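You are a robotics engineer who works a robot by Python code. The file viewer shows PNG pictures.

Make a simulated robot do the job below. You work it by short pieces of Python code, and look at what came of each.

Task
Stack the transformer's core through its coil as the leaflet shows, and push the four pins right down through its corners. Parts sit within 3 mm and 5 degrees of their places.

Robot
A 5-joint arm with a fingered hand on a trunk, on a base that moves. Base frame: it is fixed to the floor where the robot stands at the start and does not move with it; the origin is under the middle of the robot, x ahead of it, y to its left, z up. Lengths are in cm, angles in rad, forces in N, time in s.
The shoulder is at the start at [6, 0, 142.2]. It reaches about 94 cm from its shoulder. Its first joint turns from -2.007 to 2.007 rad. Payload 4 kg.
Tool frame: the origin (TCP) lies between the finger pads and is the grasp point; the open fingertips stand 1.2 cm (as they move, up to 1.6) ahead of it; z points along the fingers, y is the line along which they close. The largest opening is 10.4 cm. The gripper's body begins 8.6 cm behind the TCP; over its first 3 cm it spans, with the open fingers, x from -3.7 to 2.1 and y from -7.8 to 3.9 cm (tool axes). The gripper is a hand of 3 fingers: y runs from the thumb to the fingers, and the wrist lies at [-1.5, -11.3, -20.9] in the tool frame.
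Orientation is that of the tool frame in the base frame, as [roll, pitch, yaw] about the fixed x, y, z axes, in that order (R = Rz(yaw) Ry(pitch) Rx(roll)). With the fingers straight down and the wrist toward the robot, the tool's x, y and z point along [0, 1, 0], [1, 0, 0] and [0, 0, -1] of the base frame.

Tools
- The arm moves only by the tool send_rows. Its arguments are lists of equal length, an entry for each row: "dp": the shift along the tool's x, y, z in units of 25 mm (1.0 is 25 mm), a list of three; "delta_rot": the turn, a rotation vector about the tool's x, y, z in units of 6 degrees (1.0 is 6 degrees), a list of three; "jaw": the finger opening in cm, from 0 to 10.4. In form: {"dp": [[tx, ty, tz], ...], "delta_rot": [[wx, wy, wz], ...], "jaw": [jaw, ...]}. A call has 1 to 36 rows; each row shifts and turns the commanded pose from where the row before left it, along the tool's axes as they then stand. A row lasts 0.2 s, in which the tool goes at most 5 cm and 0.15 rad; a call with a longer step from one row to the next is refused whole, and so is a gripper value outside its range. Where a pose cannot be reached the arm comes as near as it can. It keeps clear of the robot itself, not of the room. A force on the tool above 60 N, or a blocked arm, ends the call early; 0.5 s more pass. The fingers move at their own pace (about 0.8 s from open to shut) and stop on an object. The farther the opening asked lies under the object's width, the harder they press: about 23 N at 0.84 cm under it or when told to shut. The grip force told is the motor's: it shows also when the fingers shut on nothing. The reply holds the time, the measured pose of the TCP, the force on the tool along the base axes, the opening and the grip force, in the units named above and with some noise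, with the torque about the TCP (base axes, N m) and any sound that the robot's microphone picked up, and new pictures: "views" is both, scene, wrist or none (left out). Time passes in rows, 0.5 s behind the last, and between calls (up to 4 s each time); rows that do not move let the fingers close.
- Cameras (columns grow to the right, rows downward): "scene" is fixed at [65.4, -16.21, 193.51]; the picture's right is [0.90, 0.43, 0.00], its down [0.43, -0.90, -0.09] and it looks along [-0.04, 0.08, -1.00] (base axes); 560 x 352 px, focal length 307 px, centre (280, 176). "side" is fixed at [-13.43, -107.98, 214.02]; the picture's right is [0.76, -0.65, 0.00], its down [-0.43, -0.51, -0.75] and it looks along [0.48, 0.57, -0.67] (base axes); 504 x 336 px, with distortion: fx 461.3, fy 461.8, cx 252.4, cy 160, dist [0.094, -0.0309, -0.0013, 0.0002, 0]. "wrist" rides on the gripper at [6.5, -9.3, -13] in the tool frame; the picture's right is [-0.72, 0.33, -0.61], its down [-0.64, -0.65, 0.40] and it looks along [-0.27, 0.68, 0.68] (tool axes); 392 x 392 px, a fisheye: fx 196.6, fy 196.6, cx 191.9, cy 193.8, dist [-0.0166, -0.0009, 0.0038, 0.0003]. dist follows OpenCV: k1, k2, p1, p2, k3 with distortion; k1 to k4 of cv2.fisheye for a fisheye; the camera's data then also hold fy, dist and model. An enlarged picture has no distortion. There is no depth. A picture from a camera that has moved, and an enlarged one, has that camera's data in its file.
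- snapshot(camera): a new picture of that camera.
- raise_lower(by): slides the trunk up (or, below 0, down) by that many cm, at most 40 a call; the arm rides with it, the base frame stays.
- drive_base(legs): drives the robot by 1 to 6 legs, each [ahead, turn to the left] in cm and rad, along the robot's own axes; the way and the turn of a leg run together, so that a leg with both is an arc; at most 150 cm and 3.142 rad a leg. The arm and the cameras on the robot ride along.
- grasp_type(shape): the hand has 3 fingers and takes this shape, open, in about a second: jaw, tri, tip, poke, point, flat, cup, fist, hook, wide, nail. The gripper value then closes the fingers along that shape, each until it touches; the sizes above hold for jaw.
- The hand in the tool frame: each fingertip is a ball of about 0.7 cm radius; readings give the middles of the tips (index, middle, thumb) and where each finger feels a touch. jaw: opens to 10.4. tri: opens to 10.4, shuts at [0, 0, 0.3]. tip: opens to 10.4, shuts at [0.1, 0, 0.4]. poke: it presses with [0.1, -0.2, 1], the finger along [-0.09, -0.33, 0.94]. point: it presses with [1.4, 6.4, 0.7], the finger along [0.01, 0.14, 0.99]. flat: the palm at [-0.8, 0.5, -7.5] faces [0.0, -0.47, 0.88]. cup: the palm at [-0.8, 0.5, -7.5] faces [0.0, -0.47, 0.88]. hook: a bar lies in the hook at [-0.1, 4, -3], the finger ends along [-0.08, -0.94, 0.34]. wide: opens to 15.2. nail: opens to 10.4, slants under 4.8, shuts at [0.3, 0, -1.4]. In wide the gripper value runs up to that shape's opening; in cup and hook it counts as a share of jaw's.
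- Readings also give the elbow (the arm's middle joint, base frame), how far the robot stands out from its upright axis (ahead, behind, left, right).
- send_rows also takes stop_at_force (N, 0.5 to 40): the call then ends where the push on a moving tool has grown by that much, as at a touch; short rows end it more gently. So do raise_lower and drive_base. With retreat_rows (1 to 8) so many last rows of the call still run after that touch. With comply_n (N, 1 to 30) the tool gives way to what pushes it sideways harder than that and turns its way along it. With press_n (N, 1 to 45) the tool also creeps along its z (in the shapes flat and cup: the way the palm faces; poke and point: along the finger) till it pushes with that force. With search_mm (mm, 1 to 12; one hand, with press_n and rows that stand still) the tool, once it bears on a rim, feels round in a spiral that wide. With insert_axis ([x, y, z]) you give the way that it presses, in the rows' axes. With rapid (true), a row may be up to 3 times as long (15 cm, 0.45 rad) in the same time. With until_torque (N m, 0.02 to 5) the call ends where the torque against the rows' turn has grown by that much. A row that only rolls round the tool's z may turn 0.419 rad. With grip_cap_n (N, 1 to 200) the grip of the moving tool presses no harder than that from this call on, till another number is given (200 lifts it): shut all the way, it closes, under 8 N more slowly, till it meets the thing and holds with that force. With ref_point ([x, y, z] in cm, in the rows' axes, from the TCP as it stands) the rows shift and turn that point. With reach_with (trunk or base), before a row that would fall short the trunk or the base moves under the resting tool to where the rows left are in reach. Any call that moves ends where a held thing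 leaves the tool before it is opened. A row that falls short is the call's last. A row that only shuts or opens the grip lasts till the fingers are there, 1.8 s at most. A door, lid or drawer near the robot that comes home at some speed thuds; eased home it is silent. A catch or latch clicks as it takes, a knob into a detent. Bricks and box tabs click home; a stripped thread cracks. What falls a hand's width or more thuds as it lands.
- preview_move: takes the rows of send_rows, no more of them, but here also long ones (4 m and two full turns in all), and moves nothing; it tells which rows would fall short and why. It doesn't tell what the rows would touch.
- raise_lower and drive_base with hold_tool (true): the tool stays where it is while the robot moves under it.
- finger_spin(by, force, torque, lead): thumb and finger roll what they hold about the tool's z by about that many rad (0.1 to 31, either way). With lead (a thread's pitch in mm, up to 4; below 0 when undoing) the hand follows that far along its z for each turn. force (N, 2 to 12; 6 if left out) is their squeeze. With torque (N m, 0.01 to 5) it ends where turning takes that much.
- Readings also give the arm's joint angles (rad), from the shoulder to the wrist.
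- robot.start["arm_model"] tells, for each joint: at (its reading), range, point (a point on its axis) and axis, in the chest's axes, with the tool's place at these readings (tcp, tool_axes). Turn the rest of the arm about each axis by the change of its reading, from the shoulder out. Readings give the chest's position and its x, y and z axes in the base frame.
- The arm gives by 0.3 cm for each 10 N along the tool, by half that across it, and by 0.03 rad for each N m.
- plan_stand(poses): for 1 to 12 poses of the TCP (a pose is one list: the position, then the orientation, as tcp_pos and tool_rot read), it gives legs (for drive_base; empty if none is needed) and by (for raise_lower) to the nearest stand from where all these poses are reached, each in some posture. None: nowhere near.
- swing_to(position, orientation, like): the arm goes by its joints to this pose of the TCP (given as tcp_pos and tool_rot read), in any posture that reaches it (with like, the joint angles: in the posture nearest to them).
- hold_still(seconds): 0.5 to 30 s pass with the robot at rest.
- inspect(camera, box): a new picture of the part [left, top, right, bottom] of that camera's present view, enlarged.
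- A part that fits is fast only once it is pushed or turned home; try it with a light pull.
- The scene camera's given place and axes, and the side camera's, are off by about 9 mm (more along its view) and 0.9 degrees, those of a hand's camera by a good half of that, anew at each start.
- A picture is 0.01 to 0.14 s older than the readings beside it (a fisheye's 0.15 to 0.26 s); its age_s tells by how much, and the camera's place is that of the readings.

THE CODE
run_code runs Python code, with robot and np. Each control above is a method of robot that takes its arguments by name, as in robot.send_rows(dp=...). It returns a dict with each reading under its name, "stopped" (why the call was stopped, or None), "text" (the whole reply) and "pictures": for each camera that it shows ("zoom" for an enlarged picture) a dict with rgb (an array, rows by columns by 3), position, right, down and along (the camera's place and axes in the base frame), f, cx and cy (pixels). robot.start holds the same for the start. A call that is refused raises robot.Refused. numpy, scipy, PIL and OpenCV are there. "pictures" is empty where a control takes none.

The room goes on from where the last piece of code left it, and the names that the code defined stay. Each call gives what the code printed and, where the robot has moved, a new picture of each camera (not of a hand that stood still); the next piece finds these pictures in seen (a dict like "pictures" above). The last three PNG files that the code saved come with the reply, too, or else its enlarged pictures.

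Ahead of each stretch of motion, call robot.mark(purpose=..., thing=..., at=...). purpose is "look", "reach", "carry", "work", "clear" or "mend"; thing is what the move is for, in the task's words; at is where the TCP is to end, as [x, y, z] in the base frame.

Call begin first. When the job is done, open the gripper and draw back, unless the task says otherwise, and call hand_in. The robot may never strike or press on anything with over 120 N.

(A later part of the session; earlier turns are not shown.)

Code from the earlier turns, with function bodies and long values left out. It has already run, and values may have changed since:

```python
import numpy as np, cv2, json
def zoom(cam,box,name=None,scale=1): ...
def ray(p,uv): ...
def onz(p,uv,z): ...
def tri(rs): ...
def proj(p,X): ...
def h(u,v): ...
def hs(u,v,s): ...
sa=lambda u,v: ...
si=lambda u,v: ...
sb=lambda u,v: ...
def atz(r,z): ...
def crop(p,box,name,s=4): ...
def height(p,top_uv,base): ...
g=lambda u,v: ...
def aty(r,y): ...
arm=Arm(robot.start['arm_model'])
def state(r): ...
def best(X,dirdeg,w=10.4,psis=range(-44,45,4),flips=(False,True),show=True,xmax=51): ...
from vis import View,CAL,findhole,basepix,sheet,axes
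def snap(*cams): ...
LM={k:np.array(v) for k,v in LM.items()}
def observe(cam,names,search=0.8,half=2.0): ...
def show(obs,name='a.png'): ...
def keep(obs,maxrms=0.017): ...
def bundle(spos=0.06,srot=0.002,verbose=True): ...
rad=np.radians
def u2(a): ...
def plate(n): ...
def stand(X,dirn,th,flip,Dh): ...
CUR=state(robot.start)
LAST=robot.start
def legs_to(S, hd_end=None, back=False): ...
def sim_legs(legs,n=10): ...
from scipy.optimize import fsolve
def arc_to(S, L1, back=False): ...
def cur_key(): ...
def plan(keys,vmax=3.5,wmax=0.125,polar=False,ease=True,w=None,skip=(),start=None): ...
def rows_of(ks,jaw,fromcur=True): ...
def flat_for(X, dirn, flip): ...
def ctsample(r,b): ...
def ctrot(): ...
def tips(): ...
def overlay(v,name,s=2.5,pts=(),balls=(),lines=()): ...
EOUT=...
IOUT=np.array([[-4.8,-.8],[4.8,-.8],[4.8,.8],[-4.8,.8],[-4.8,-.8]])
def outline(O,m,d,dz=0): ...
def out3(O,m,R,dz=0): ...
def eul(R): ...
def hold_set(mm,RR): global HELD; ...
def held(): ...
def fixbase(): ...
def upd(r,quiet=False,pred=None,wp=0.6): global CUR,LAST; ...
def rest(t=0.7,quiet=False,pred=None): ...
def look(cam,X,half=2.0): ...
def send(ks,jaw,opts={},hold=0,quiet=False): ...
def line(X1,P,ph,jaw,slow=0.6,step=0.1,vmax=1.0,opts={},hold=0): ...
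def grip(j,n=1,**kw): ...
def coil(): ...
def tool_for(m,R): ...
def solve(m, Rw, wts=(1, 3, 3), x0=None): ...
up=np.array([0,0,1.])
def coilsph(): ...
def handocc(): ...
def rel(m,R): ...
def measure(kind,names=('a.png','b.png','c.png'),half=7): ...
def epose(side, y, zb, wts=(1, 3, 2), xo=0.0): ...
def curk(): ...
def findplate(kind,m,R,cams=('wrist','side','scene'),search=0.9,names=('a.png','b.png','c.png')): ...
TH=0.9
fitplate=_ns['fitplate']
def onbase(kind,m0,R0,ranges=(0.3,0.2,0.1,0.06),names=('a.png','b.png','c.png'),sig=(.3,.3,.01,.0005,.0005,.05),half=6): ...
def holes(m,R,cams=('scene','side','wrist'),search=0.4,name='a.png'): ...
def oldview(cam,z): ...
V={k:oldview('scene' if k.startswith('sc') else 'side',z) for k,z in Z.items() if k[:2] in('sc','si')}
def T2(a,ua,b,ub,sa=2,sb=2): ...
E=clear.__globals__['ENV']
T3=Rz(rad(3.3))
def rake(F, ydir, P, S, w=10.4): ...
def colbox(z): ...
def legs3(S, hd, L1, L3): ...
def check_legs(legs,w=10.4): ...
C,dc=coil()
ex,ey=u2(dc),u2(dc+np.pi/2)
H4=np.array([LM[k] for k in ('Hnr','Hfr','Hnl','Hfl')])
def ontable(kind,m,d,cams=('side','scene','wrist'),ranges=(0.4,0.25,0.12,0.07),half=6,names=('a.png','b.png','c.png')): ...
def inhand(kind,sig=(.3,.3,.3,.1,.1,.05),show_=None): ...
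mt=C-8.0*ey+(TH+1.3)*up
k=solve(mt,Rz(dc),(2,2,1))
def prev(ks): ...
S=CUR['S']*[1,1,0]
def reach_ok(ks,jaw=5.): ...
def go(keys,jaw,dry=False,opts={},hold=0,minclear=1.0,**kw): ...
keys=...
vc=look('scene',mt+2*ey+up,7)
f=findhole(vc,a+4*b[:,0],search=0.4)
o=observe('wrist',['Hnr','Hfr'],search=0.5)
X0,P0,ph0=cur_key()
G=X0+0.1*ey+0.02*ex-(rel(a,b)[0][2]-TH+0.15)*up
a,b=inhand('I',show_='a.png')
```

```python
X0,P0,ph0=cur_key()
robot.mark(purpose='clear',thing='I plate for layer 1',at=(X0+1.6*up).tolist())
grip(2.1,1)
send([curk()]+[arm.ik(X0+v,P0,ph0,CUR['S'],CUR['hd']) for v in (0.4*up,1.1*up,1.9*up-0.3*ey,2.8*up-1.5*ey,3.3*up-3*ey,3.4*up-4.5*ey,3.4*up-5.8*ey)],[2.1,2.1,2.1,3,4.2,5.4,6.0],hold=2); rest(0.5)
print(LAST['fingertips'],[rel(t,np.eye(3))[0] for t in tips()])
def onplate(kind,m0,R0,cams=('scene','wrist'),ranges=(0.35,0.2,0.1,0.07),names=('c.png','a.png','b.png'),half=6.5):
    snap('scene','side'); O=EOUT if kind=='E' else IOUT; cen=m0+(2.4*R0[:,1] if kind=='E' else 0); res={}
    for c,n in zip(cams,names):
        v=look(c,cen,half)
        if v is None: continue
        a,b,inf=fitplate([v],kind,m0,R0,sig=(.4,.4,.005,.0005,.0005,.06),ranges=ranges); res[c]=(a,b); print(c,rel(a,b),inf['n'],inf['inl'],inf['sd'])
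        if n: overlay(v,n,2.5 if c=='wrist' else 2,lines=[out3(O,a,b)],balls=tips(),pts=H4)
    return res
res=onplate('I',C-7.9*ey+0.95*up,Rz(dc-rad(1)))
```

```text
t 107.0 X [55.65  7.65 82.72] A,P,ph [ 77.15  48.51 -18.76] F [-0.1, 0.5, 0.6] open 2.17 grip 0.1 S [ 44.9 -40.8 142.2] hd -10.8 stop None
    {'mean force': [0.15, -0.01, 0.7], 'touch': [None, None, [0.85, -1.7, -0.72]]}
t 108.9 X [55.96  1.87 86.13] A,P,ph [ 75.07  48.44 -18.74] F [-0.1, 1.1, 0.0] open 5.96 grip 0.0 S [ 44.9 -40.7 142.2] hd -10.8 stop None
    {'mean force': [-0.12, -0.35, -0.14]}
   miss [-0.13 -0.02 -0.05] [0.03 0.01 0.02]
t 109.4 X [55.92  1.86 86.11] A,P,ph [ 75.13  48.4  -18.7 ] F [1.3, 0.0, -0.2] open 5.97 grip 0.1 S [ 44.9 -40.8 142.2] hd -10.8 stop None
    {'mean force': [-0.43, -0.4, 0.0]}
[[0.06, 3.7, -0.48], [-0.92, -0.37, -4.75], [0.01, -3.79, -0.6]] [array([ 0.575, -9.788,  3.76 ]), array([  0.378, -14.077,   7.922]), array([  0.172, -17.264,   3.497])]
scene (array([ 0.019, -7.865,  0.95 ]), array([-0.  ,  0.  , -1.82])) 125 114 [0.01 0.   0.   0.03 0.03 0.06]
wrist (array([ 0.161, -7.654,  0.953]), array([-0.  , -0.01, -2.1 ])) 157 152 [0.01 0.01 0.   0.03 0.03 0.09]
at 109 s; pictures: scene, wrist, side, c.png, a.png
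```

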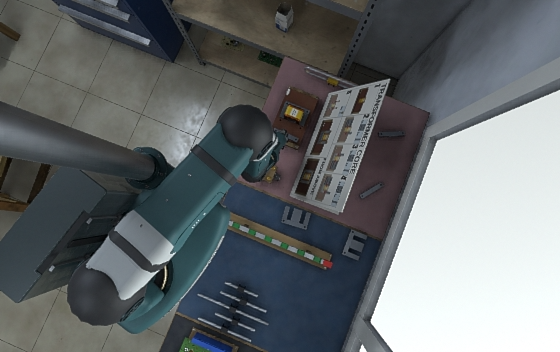

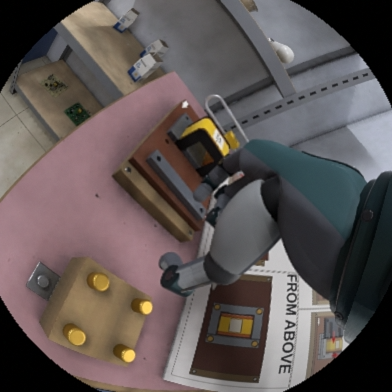

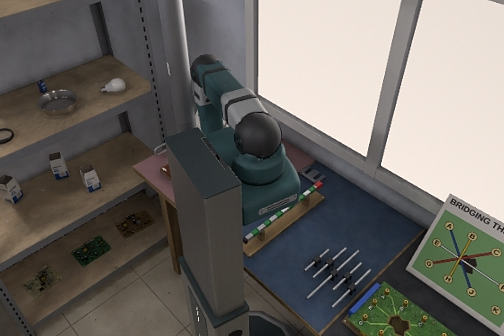

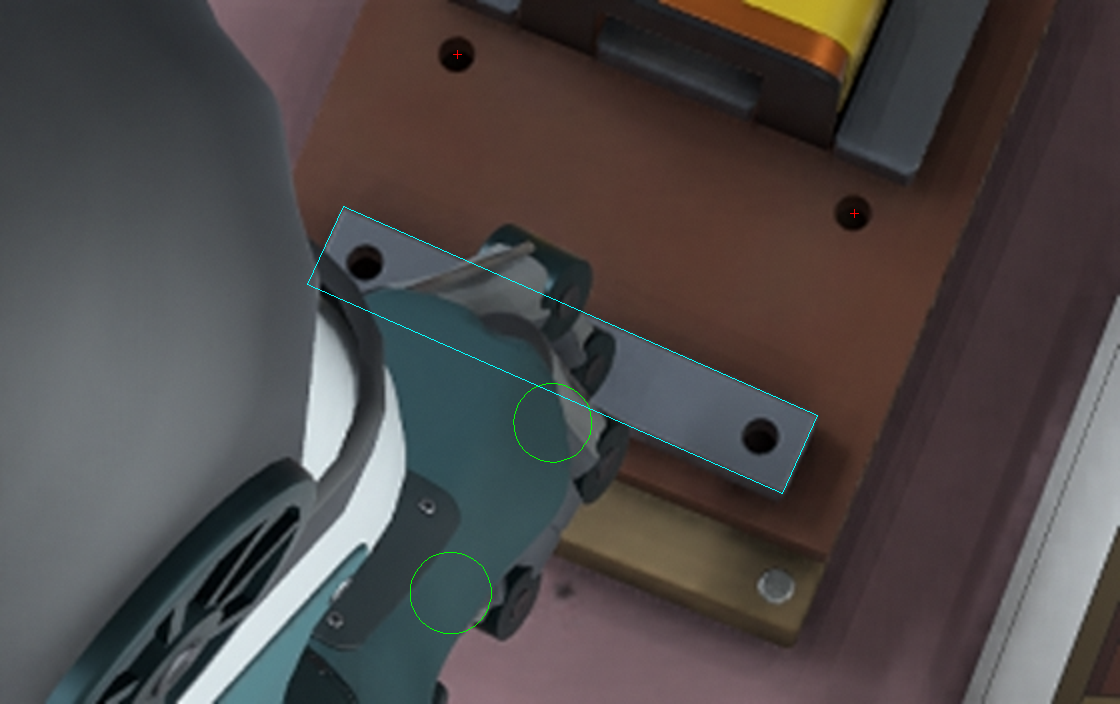

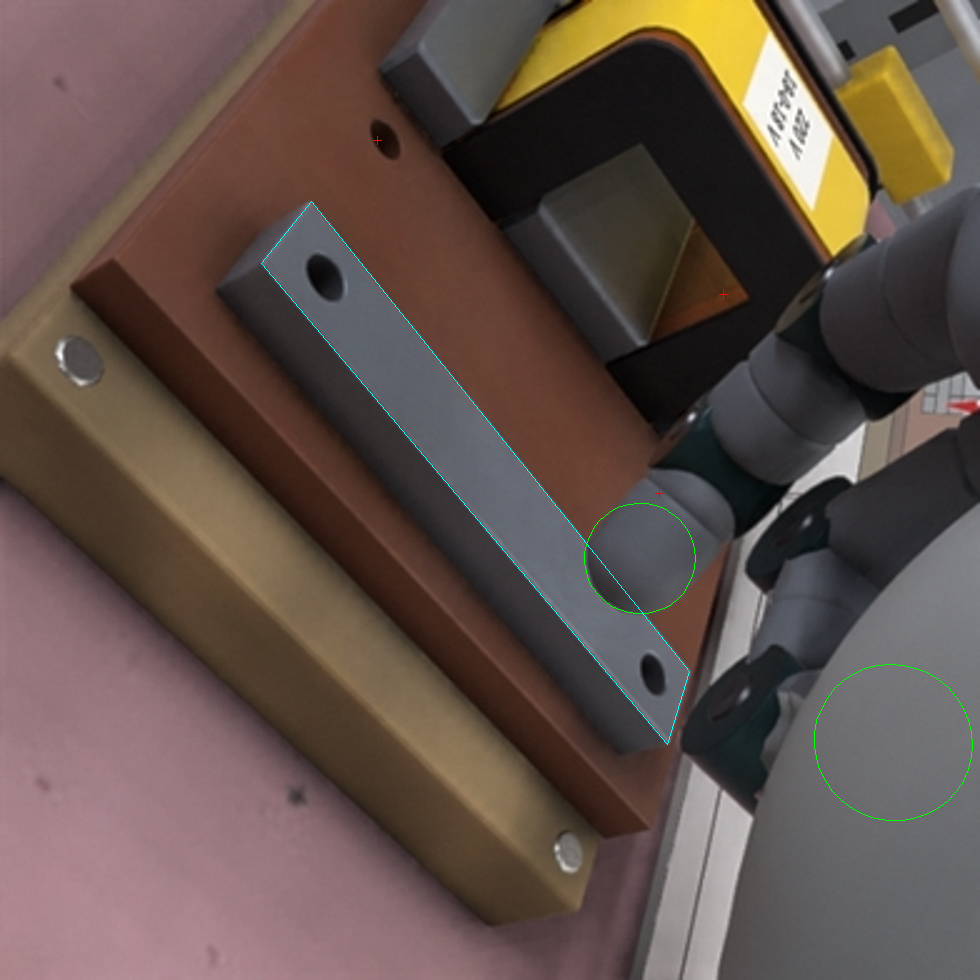

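```python
m0=C-7.9*ey+0.95*up; vw=look('wrist',m0,6.5); vc=look('scene',m0,6.5)
def tool_ray(v,uv):
    o,d=v.ray(uv); return CUR['R'].T@(o-CUR['X']),CUR['R'].T@d
def onx(r,x): return r[0]+r[1]*(x-r[0][0])/r[1][0]
for nm,uv,x in (('idx PIP',(812,290),1.0),('idx DIP',(682,432),0.85),('mid PIP',(803,527),-0.1),('mid DIP',(727,700),-0.15)):
    print(nm,onx(tool_ray(vw,hs(*uv,2.5)),x))
for nm,uv in (('a',(570,297)),('b',(595,360)),('c',(608,462))):
    r=tool_ray(vc,h(*uv)); print(nm,[ (r[0]+r[1]*(z-r[0][2])/r[1][2]).round(2) for z in (-2,-4,-6)])
```

```text
idx PIP [ 1.     5.7   -3.736]
idx DIP [ 0.85   4.525 -1.756]
mid PIP [-0.1    2.575 -3.514]
mid DIP [-0.15   0.214 -3.142]
a [array([ 0.3 ,  5.64, -2.  ]), array([-0.32,  5.29, -4.  ]), array([-0.95,  4.93, -6.  ])]
b [array([-0.62,  4.78, -2.  ]), array([-1.23,  4.45, -4.  ]), array([-1.84,  4.11, -6.  ])]
c [array([-1.65,  3.21, -2.  ]), array([-2.24,  2.9 , -4.  ]), array([-2.83,  2.59, -6.  ])]
at 109 s; pictures: 506_zoom.png, 507_zoom.png
```

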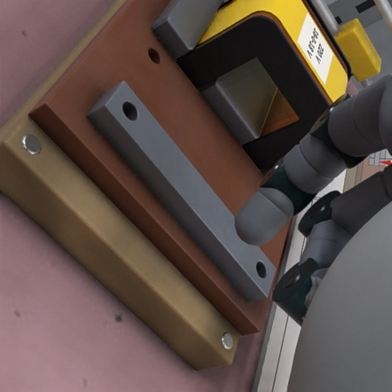

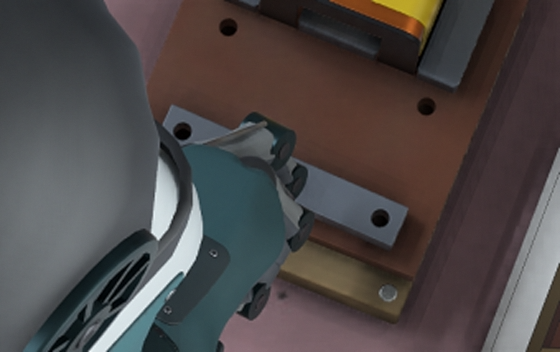

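```python
def by_point(Pw,pt,P,ph):
    X=np.array(Pw,float)
    for i in range(5): k=arm.ik(X,P,ph,CUR['S'],CUR['hd']); X=Pw-k['R']@np.array(pt)
    return arm.ik(X,P,ph,CUR['S'],CUR['hd'])
def W_(x,y,z): return C+x*ex+y*ey+z*up
X0,P0,ph0=cur_key(); tipI=np.array(LAST['fingertips'][0])
pts=[(0.53,-9.75,3.0,0),(0.51,-9.7,2.1,0),(0.51,-9.6,1.5,0),(0.51,-9.45,1.27,0)]+[(0.51,y,1.25,(y+9.45)/4.7) for y in np.arange(-9.2,-6.6,0.3)]
ks=[curk()]+[by_point(W_(x,y,z),tipI,P0-rad(5)*t,ph0) for x,y,z,t in pts]; print(reach_ok(ks),min(clear(k,6,('plate',)) for k in ks[1:]))
robot.mark(purpose='work',thing='I plate for layer 1',at=ks[-1]['X'].tolist())
send(ks,6.0,opts=dict(stop_at_force=3.5)); rest(0.6); print([rel(t,np.eye(3))[0] for t in tips()])
res=onplate('I',C-5.5*ey+0.95*up,Rz(dc-rad(1)),ranges=(0.6,0.35,0.2,0.1,0.07))
```

```text
True (1.8, 'pins')
t 112.7 X [55.77  4.89 83.42] A,P,ph [ 76.23  45.55 -18.66] F [0.0, -1.1, 1.0] open 5.97 grip 0.0 S [ 44.9 -40.8 142.2] hd -10.8 stop None
    {'touch': [[0.2, 4.5, -0.39], None, None]}
   miss [ 0.03  0.03 -0.06] [ 0.04  0.02 -0.04]
t 113.3 X [55.78  4.9  83.4 ] A,P,ph [ 76.22  45.51 -18.58] F [-1.1, -0.4, 0.2] open 5.97 grip 0.0 S [ 44.9 -40.8 142.2] hd -10.8 stop None
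    {'mean force': [0.27, -0.19, 0.32], 'touch': [[0.17, 4.49, -0.38], None, None]}
[array([ 0.537, -6.788,  1.226]), array([  0.361, -11.277,   5.172]), array([  0.272, -14.248,   0.595])]
scene (array([ 0.073, -5.266,  0.95 ]), array([-0.  ,  0.  ,  2.84])) 135 131 [0.01 0.   0.   0.03 0.03 0.06]
wrist (array([ 0.116, -4.999,  0.949]), array([0.  , 0.01, 2.88])) 123 118 [0.01 0.01 0.   0.03 0.03 0.14]
at 113 s; pictures: scene, wrist, side, c.png, a.png
```

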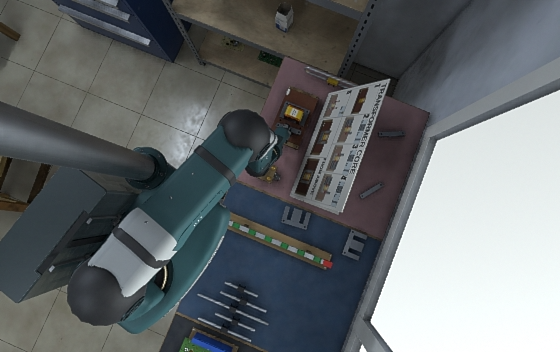

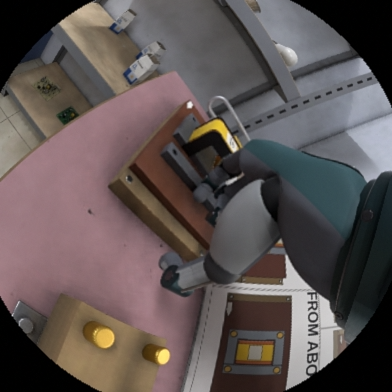

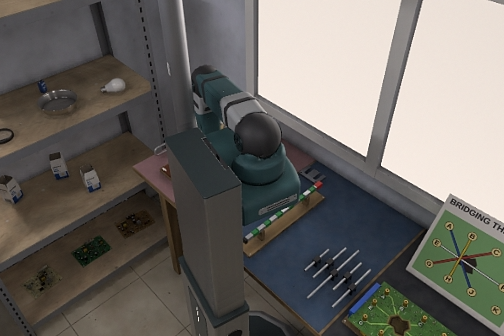

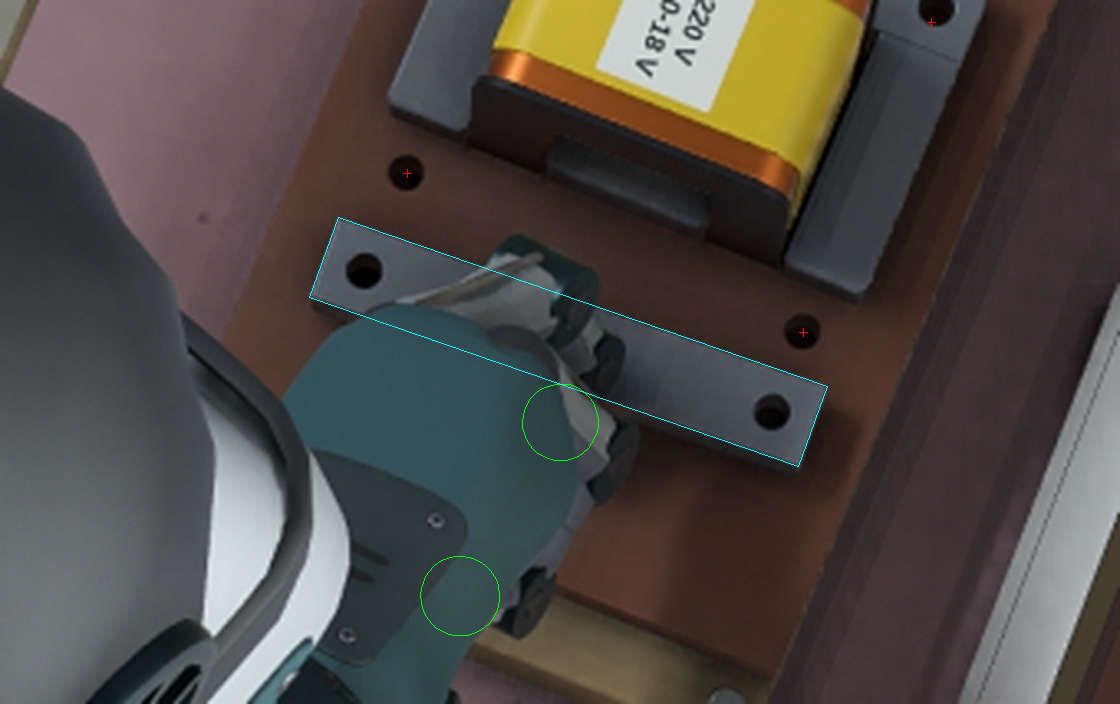

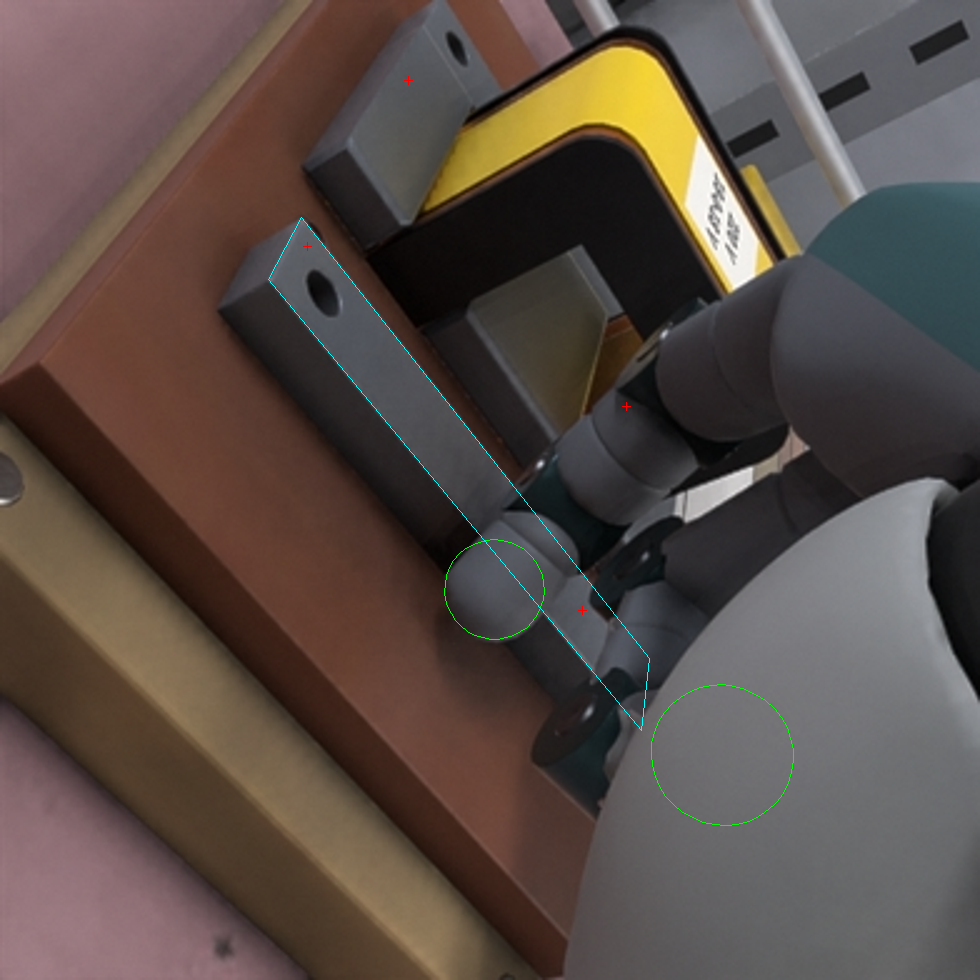

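```python
Xn,Pn,phn=cur_key(); t0=rel(tips()[0],np.eye(3))[0]; y0=t0[1]
pts=[(0.5,y0-0.12,1.23,0.57),(0.05,y0-0.14,1.23,0.57),(0.03,y0,1.23,0.6)]+[(0.03-0.08*s/1.8,y0+s,1.23,0.6+0.4*s/1.8) for s in (0.25,0.5,0.8,1.1,1.4,1.65,1.8)]
ks=[curk()]+[by_point(W_(x,y,z),tipI,P0-rad(5)*t,phn) for x,y,z,t in pts]; print(reach_ok(ks))
robot.mark(purpose='work',thing='I plate for layer 1',at=ks[-1]['X'].tolist())
send(ks,6.0,opts=dict(stop_at_force=3.5)); rest(0.6); print([rel(t,np.eye(3))[0] for t in tips()])
res=onplate('I',C-3.45*ey+0.95*up,Rz(dc+rad(0.5)),ranges=(0.3,0.2,0.1,0.07))
```

```text
True
t 115.6 X [55.18  6.7  83.29] A,P,ph [ 77.41  43.39 -18.57] F [0.2, 0.2, -0.3] open 5.97 grip 0.1 S [ 44.9 -40.8 142.2] hd -10.8 stop None
    {'touch': [[0.44, 4.4, -0.14], None, None]}
   miss [ 0.01 -0.    0.07] [ 0.02  0.   -0.01]
t 116.2 X [55.18  6.7  83.31] A,P,ph [ 77.4   43.36 -18.55] F [0.3, 0.3, 0.4] open 5.97 grip 0.1 S [ 44.9 -40.8 142.2] hd -10.8 stop None
    {'mean force': [-0.09, -0.3, -0.1]}
[array([-0.043, -4.99 ,  1.27 ]), array([-0.166, -9.622,  5.05 ]), array([ -0.149, -12.426,   0.368])]
scene (array([ 0.028, -3.491,  0.95 ]), array([-0.  ,  0.  ,  0.81])) 139 128 [0.01 0.   0.   0.03 0.03 0.06]
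wrist (array([ 0.033, -3.315,  0.95 ]), array([0.  , 0.  , 0.79])) 109 104 [0.01 0.01 0.   0.03 0.03 0.15]
at 116 s; pictures: scene, wrist, side, c.png, a.png
```

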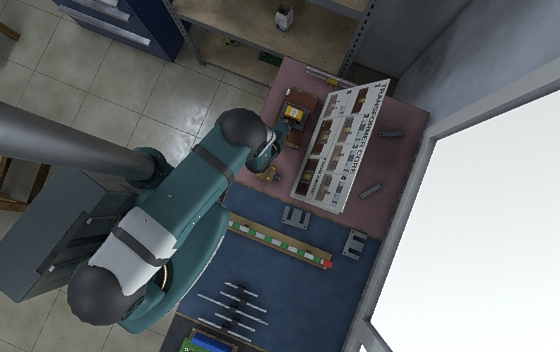

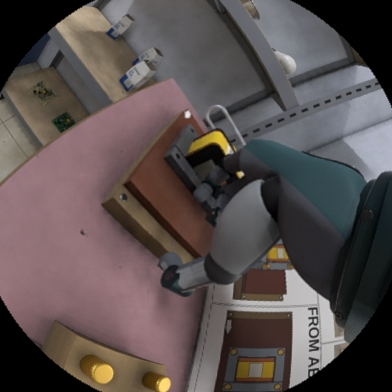

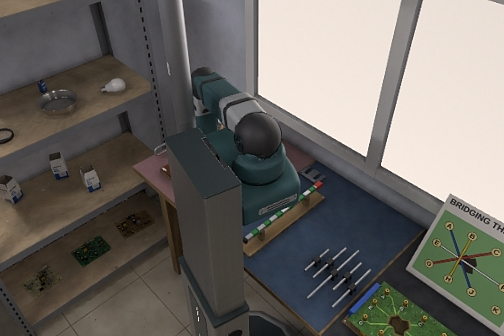

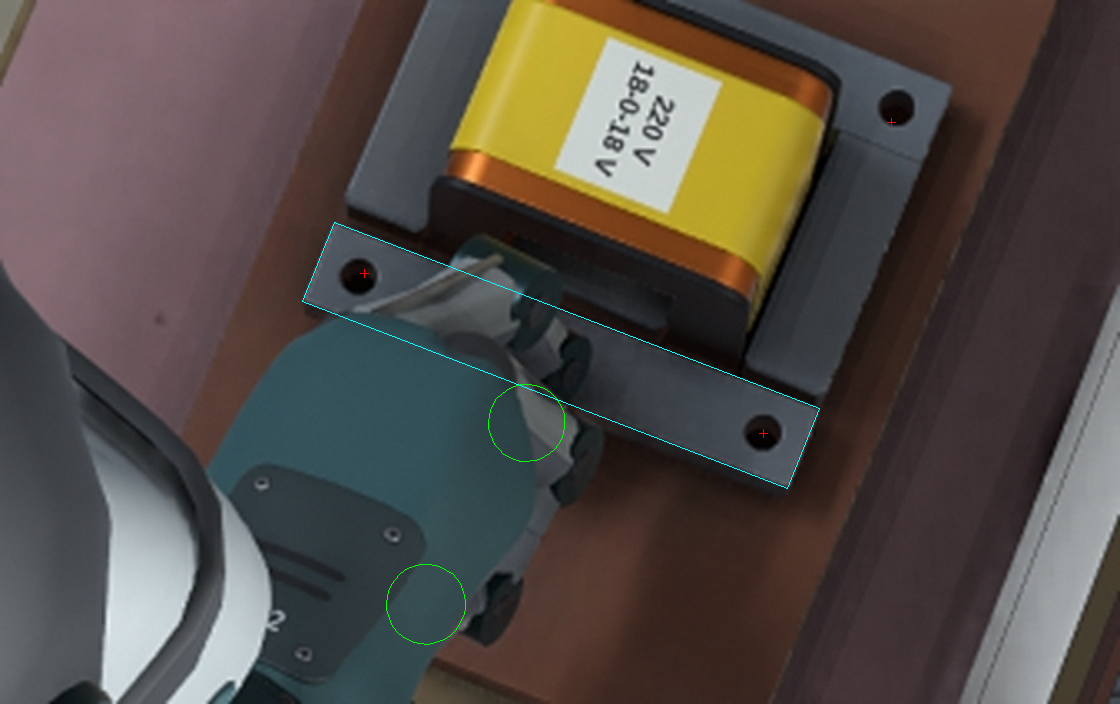

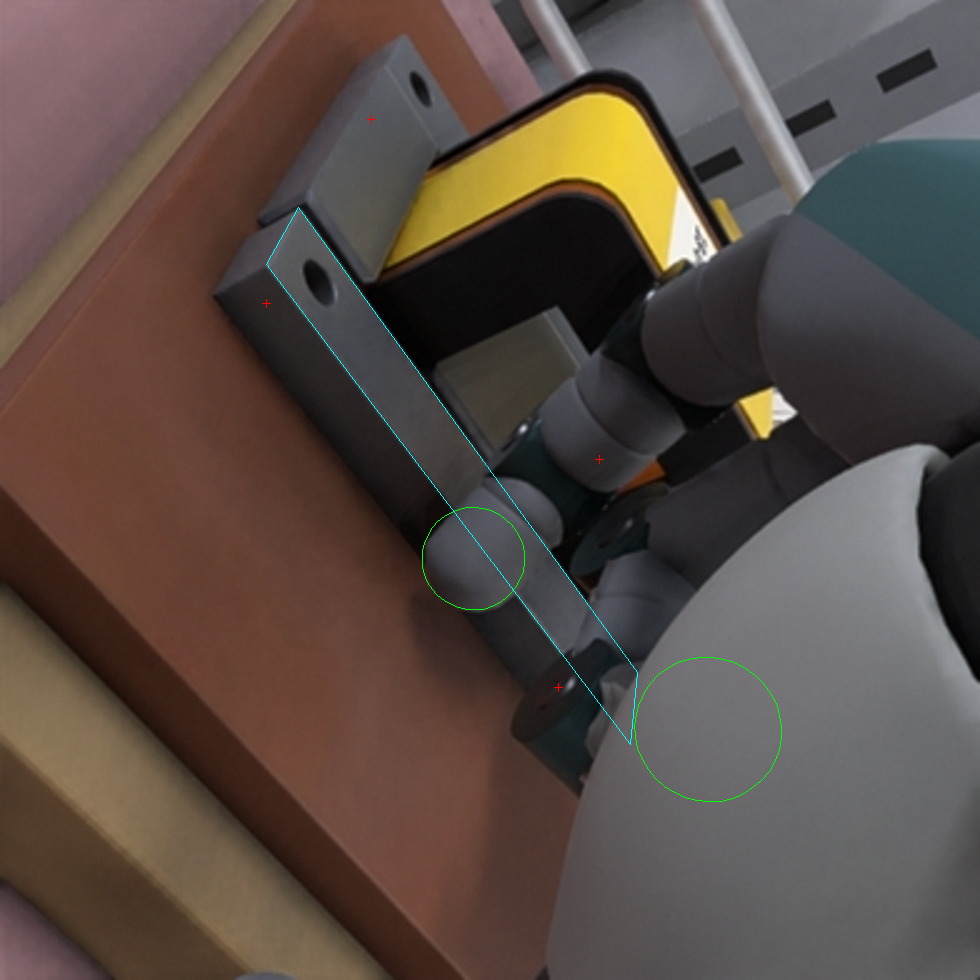

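```python
Xn,Pn,phn=cur_key()
ks=[curk()]+[arm.ik(Xn+s*ey-0.1*s*ex,Pn,phn,CUR['S'],CUR['hd']) for s in (0.1,0.2,0.29)]
robot.mark(purpose='work',thing='I plate for layer 1',at=ks[-1]['X'].tolist())
send(ks,6.0,opts=dict(stop_at_force=3.5)); rest(0.6)
res=onplate('I',C-3.22*ey+0.95*up,Rz(dc+rad(0.3)),ranges=(0.15,0.1,0.07))
holes(C+3.2*ey+0.95*up,Rz(dc),cams=('scene',),name=None); holes(C-3.2*ey+0.95*up,Rz(dc),cams=('scene',),name=None);
```

```text
t 117.3 X [55.15  6.99 83.31] A,P,ph [ 77.54  43.36 -18.52] F [0.3, 0.0, 0.1] open 5.96 grip 0.1 S [ 44.9 -40.8 142.2] hd -10.8 stop None
    {'touch': [[0.28, 4.43, -0.08], None, None]}
   miss [ 0.05 -0.   -0.  ] [ 0.    0.02 -0.01]
t 117.9 X [55.16  6.98 83.31] A,P,ph [ 77.56  43.36 -18.47] F [-0.4, 0.7, -0.3] open 5.97 grip 0.0 S [ 44.9 -40.8 142.2] hd -10.8 stop None
    {'mean force': [0.04, -0.1, 0.22], 'touch': [[0.2, 4.46, -0.09], None, None]}
scene (array([-0.011, -3.212,  0.95 ]), array([-0. ,  0. ,  0.1])) 137 124 [0.01 0.   0.   0.03 0.03 0.06]
wrist (array([ 0.091, -3.141,  0.951]), array([-0.  , -0.  , -1.71])) 85 76 [0.01 0.01 0.   0.03 0.03 0.16]
-4 {'scene': array([-3.964,  3.245])}
4 {'scene': array([4.033, 3.194])}
-4 {'scene': array([-4.004, -3.211])}
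4 {'scene': array([ 4.002, -3.189])}
at 118 s; pictures: scene, wrist, side, c.png, a.png
```

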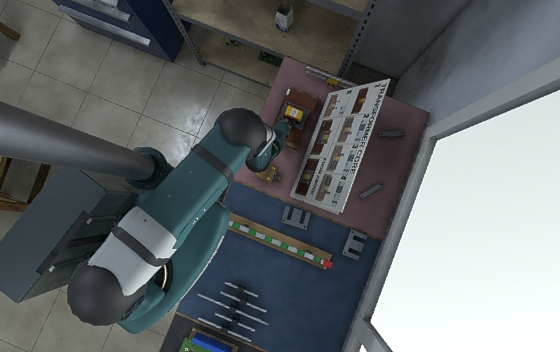

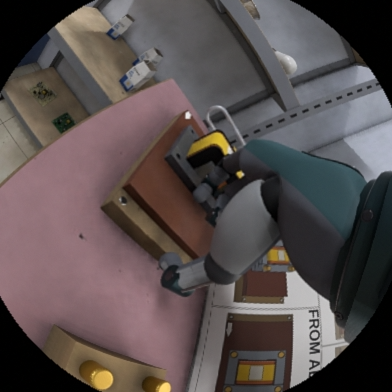

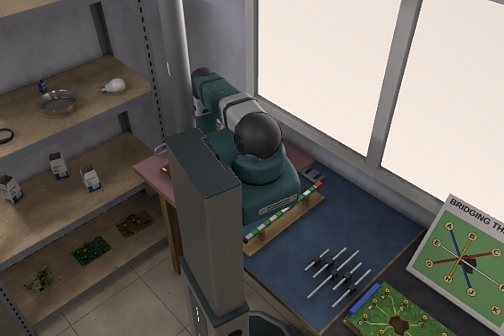

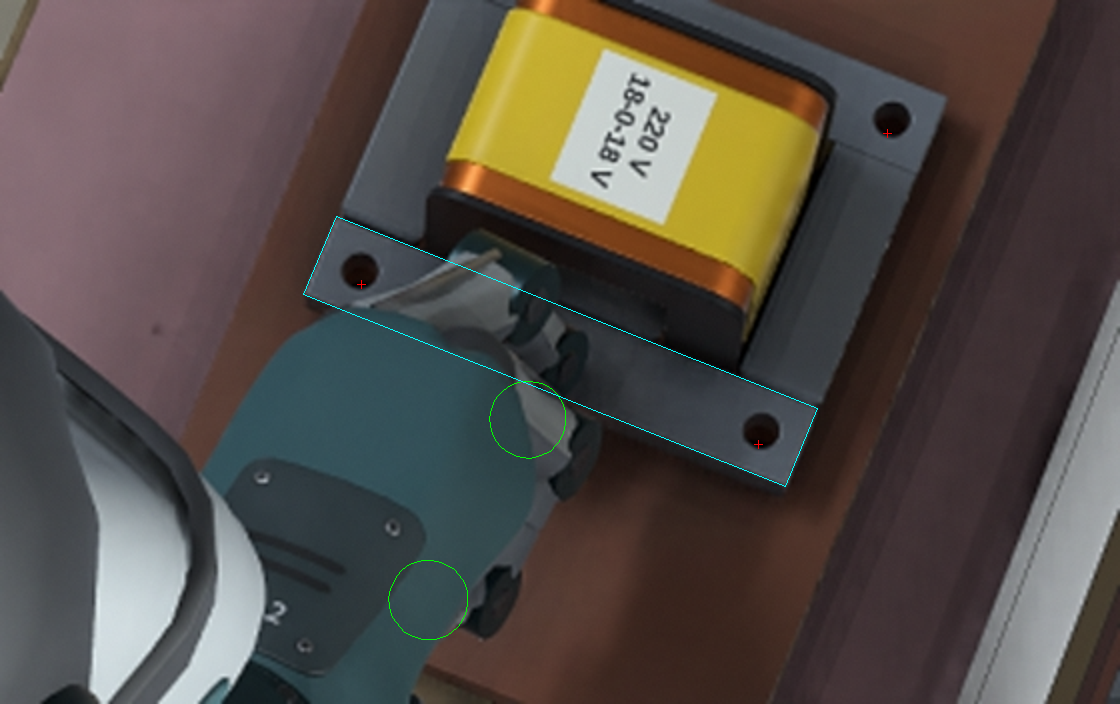

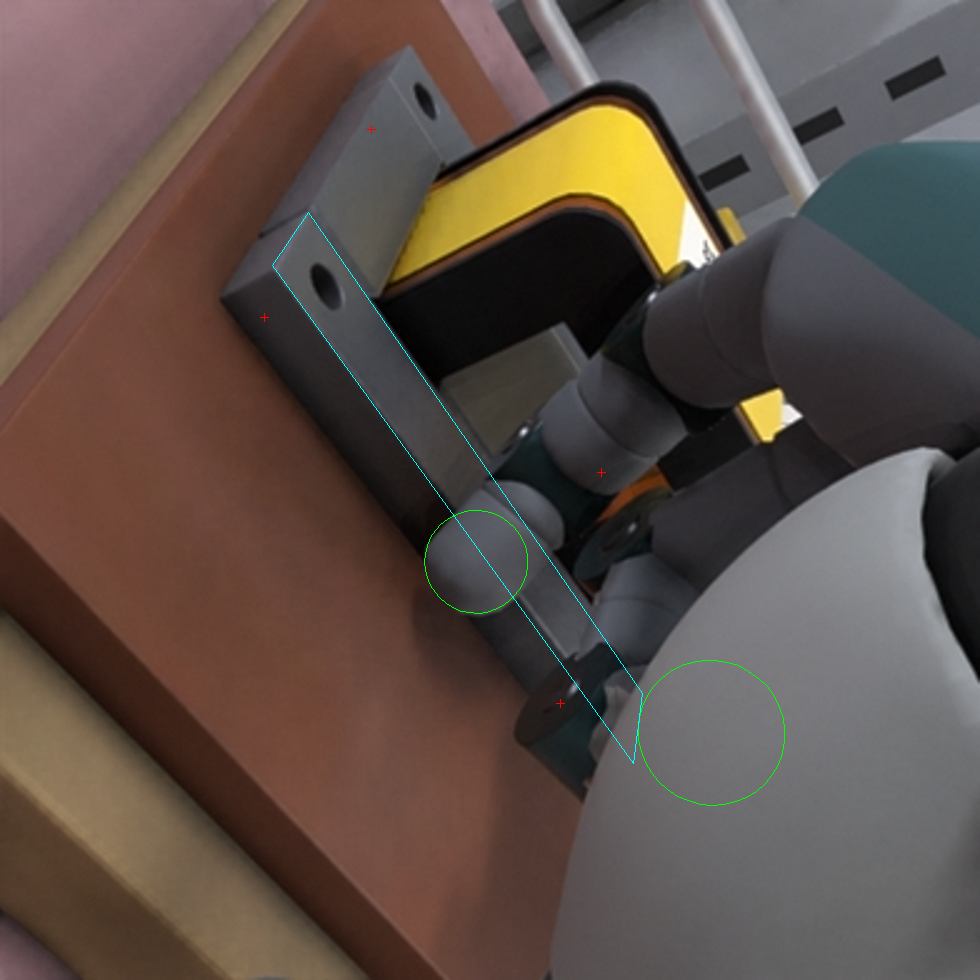

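```python
Xn,Pn,phn=cur_key(); S=CUR['S']*[1,1,0]
keys=[(Xn-1.0*ey+0.8*up,Pn,phn),(Xn-3*ey+6*up,rad(50),phn),(S+35*u2(rad(66))+[0,0,89.3],rad(53),rad(-10)),(S+31*u2(rad(45))+[0,0,90],rad(55),0.),(S+32*u2(rad(20))+[0,0,92.5],rad(56),0.),(S+36*u2(rad(-10))+[0,0,93.5],rad(53),0.),(S+37*u2(rad(-35))+[0,0,93.5],rad(53),0.)]
ks=go(keys,6.,polar=True,dry=True,skip=('plate','coil'))
q0=CUR['q']; CUR['q']=ks[-1]['q']
def legs4(S,hd,Lb,tb,L3):
    # reverse arc, then two forward arcs
    def mk(x): return [[float(Lb),float(tb)],[float(x[1]),float(x[0])],[float(L3),float(wrap(hd-CUR['hd']-tb-x[0]))]]
    def f(x):
        B,h=sim_legs(mk(x),40)[-1]; return (B+6*u2(h)-np.array(S))[:2]
    return mk(fsolve(f,[0.3,15]))
for Lb,tb,L3 in ((-18,0.6,16),(-20,0.8,18),(-16,0.9,16),(-14,1.0,14)):
    lg=legs4(np.array([49,-19.3,0]),rad(4),Lb,tb,L3); print(np.round(lg,2).tolist(),check_legs(lg))
CUR['q']=q0
```

```text
{'n': 25, 'ok': True, 'clear': (1.9, 'leaflet2'), 'zmin': np.float64(83.31), 'Dmax': np.float64(52.7), 'q': array([ 0.46,  1.25,  0.  ,  2.21,  0.  , -0.97,  0.  ])}
[[-18.0, 0.6], [16.52, 0.93], [16.0, -1.27]] {'arm': (-2.1, 'leaflet'), 'shelf': 35.5, 'col': 0.7, 'leg': 19.6, 'S': array([ 49.01, -19.29, 142.21]), 'hd': 4.0, 'tcp': array([ 83.7, -32.1,  93.5])}
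[[-20.0, 0.8], [16.96, 0.66], [18.0, -1.2]] {'arm': (-2.0, 'leaflet'), 'shelf': 35.5, 'col': 3.1, 'leg': 19.6, 'S': array([ 49.  , -19.29, 142.21]), 'hd': 4.0, 'tcp': array([ 83.7, -32.1,  93.5])}
[[-16.0, 0.9], [16.38, 0.69], [16.0, -1.33]] {'arm': (-2.3, 'leaflet'), 'shelf': 35.5, 'col': -0.1, 'leg': 19.6, 'S': array([ 49.  , -19.29, 142.21]), 'hd': 4.0, 'tcp': array([ 83.7, -32.1,  93.5])}
[[-14.0, 1.0], [17.15, 0.62], [14.0, -1.36]] {'arm': (-2.2, 'leaflet'), 'shelf': 35.5, 'col': -1.9, 'leg': 19.6, 'S': array([ 49.  , -19.29, 142.21]), 'hd': 4.0, 'tcp': array([ 83.7, -32.1,  93.5])}
at 118 s; pictures: scene, wrist, side
```

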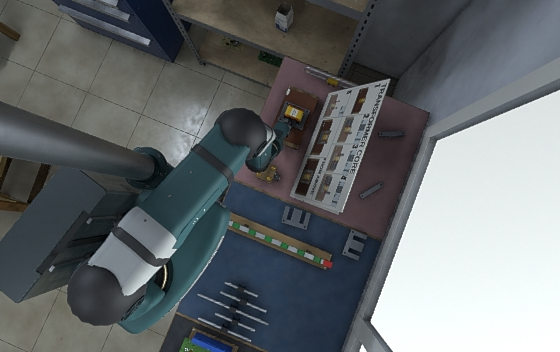

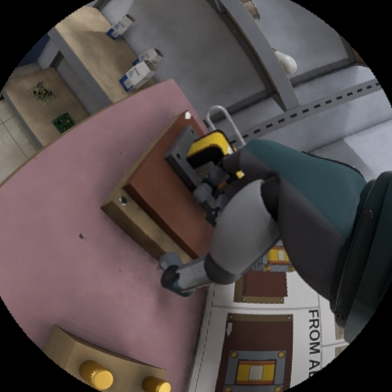

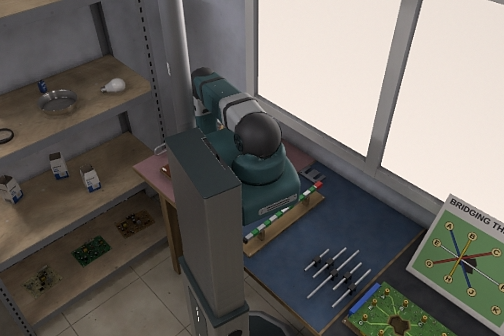

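```python
keys=keys[:5]+[(S+34*u2(rad(0))+[0,0,93.5],rad(53),0.),(S+35*u2(rad(-24))+[0,0,93.5],rad(53),0.)]
ks=go(keys,6.,polar=True,dry=True,skip=('plate','coil'))
q0=CUR['q']; CUR['q']=ks[-1]['q']
def legs5(S,hd,La,ta,tc):
    # reverse arc, straight back, forward arc to the heading, straight on
    def mk(x): return [[float(La),float(ta)],[float(x[0]),0.],[float(tc),float(wrap(hd-CUR['hd']-ta))],[float(x[1]),0.]]
    def f(x):
        B,h=sim_legs(mk(x),40)[-1]; return (B+6*u2(h)-np.array(S))[:2]
    return mk(fsolve(f,[-10,10]))
for La,ta,tc in ((-14,-0.8,0),(-16,-1.0,0),(-16,-1.0,8),(-18,-1.2,6)):
    lg=legs5(np.array([49,-19.3,0]),rad(4),La,ta,tc); print(np.round(lg,2).tolist(),check_legs(lg))
CUR['q']=q0
```

```text
{'n': 23, 'ok': True, 'clear': (2.9, 'leaflet'), 'zmin': np.float64(83.31), 'Dmax': np.float64(52.7), 'q': array([ 0.27,  1.27,  0.  ,  2.26,  0.  , -1.03,  0.  ])}
[[-14.0, -0.8], [-12.92, 0.0], [0.0, 1.06], [22.51, 0.0]] {'arm': (0.3, 'leaflet2'), 'shelf': 35.5, 'col': 4.4, 'leg': 19.6, 'S': array([ 49.  , -19.3 , 142.21]), 'hd': 4.0, 'tcp': array([ 83.5, -24.9,  93.5])}
[[-16.0, -1.0], [-9.51, 0.0], [0.0, 1.26], [19.45, 0.0]] {'arm': (-0.3, 'leaflet2'), 'shelf': 35.5, 'col': 4.4, 'leg': 19.6, 'S': array([ 49.  , -19.3 , 142.21]), 'hd': 4.0, 'tcp': array([ 83.5, -24.9,  93.5])}
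[[-16.0, -1.0], [-14.13, 0.0], [8.0, 1.26], [14.82, 0.0]] {'arm': (-0.3, 'leaflet2'), 'shelf': 31.5, 'col': 4.4, 'leg': 19.6, 'S': array([ 49.  , -19.3 , 142.21]), 'hd': 4.0, 'tcp': array([ 83.5, -24.9,  93.5])}
[[-18.0, -1.2], [-10.5, 0.0], [6.0, 1.46], [13.55, 0.0]] {'arm': (0.1, 'leaflet2'), 'shelf': 32.2, 'col': 4.1, 'leg': 19.6, 'S': array([ 49.  , -19.3 , 142.21]), 'hd': 4.0, 'tcp': array([ 83.5, -24.9,  93.5])}
at 118 s; pictures: scene, wrist, side
```

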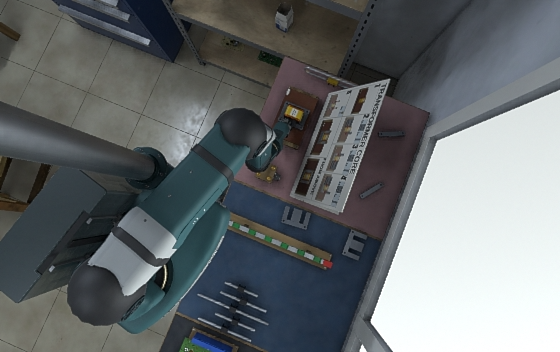

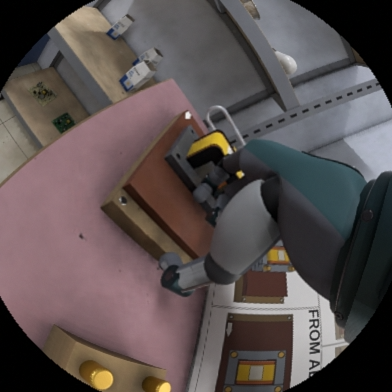

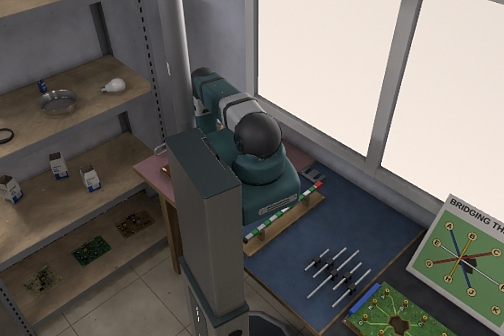

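```python
b2=V['si_all'].onz(hs(1010,665,2.5),80.3); t2=V['si_all'].onz(hs(1117,478,2.5),106.5); print(b2,t2)
_u=np.array([np.sin(rad(3)),-np.cos(rad(3)),0]);_v=t2-b2;_v-=_u*(_v@_u);_h=np.linalg.norm(_v);_v/=_h
E['leaflet2']=((b2+t2)/2+22*_u,np.stack([_u,_v,np.cross(_u,_v)],1),(24,_h/2+1,2.0))
E['board2']=((62,-85,83),T3,(14,16,3.5))
keys=keys[:5]+[(S+33*u2(rad(0))+[0,0,93.],rad(54),0.),(S+33*u2(rad(-24))+[0,0,93.],rad(54),0.)]
ks=go(keys,6.,polar=True,dry=True,skip=('plate','coil'))
q0=CUR['q']; CUR['q']=ks[-1]['q']
lg=legs5(np.array([49,-19.3,0]),rad(4),-17,-0.9,6); print(np.round(lg,2).tolist(),check_legs(lg))
CUR['q']=q0
```

```text
[ 85.932 -70.385  80.3  ] [100.628 -69.401 106.5  ]
{'n': 23, 'ok': True, 'clear': (2.9, 'leaflet'), 'zmin': np.float64(83.31), 'Dmax': np.float64(52.7), 'q': array([ 0.28,  1.3 ,  0.  ,  2.28,  0.  , -1.07,  0.  ])}
[[-17.0, -0.9], [-13.11, 0.0], [6.0, 1.16], [18.38, 0.0]] {'arm': (5.1, 'rail'), 'shelf': 32.8, 'col': 4.4, 'leg': 19.6, 'S': array([ 49.  , -19.3 , 142.21]), 'hd': 4.0, 'tcp': array([ 81.6, -24.6,  93. ])}
at 118 s; pictures: scene, wrist, side
```

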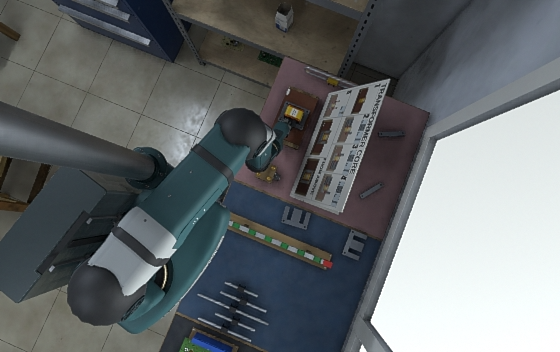

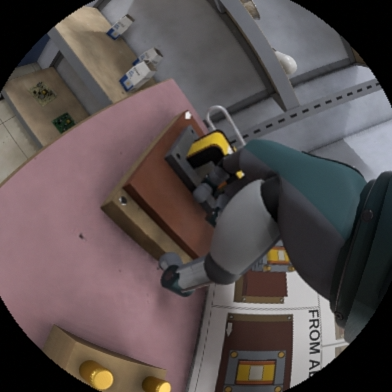

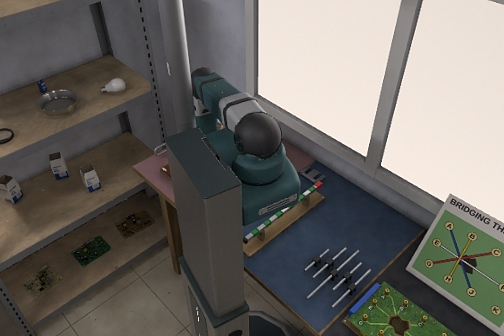

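```python
robot.mark(purpose='clear',thing='I plate for layer 1',at=keys[-1][0].tolist())
go(keys,6.,polar=True,skip=('plate','coil'),vmax=3.0)
upd(robot.grasp_type(shape='jaw'),quiet=True,pred=(CUR['X'],CUR['R']))
lg=legs5(np.array([49,-19.3,0]),rad(4),-17,-0.9,6); ck=check_legs(lg); print(np.round(lg,2).tolist(),ck)
robot.mark(purpose='reach',thing='E plate for layer 3',at=[float(x) for x in ck['tcp']])
upd(robot.drive_base(legs=lg)); rest(quiet=True)
o=observe('wrist',['E1a','E1b','E3a','E3b','I2a','I2b','I3a','I3b'],search=0.7,half=2.5)
for a in o: print(a['k'],(a['C']-LM[a['k']]).round(2),a['rms'].round(3))
```

```text
{'n': 26, 'ok': True, 'clear': (2.9, 'leaflet'), 'zmin': np.float64(83.31), 'Dmax': np.float64(52.7), 'q': array([ 0.28,  1.3 ,  0.  ,  2.28,  0.  , -1.07,  0.  ])}
t 123.4 X [ 75.1  -54.15  93.04] A,P,ph [-26.51  54.     0.06] F [1.1, 0.4, 0.7] open 5.97 grip 0.2 S [ 44.9 -40.8 142.2] hd -10.8 stop None
   miss [0.23 0.17 0.2 ] [ 0.03 -0.02  0.08]
[[-17.0, -0.9], [-13.13, 0.0], [6.0, 1.16], [18.39, 0.0]] {'arm': (5.4, 'rail'), 'shelf': 32.8, 'col': 4.4, 'leg': 19.6, 'S': array([ 49.  , -19.3 , 142.21]), 'hd': 4.0, 'tcp': array([ 81.7, -24.3,  93.3])}
t 132.5 X [ 81.75 -23.89  93.18] A,P,ph [-11.05  53.87  -0.  ] F [0.4, -1.0, 0.2] open 9.7 grip 0.0 S [ 49.  -19.1 142.1] hd 4.4 stop None
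E1a [ 0.   -0.01  0.  ] 0.006
E1b [0.01 0.   0.  ] 0.004
E3a [0.02 0.01 0.  ] 0.005
E3b [0.02 0.02 0.  ] 0.005
I3a [0.02 0.04 0.  ] 0.006
I3b [0.03 0.04 0.  ] 0.007
at 134 s; pictures: scene, wrist, side, 559_zoom.png, 560_zoom.png, 561_zoom.png
```

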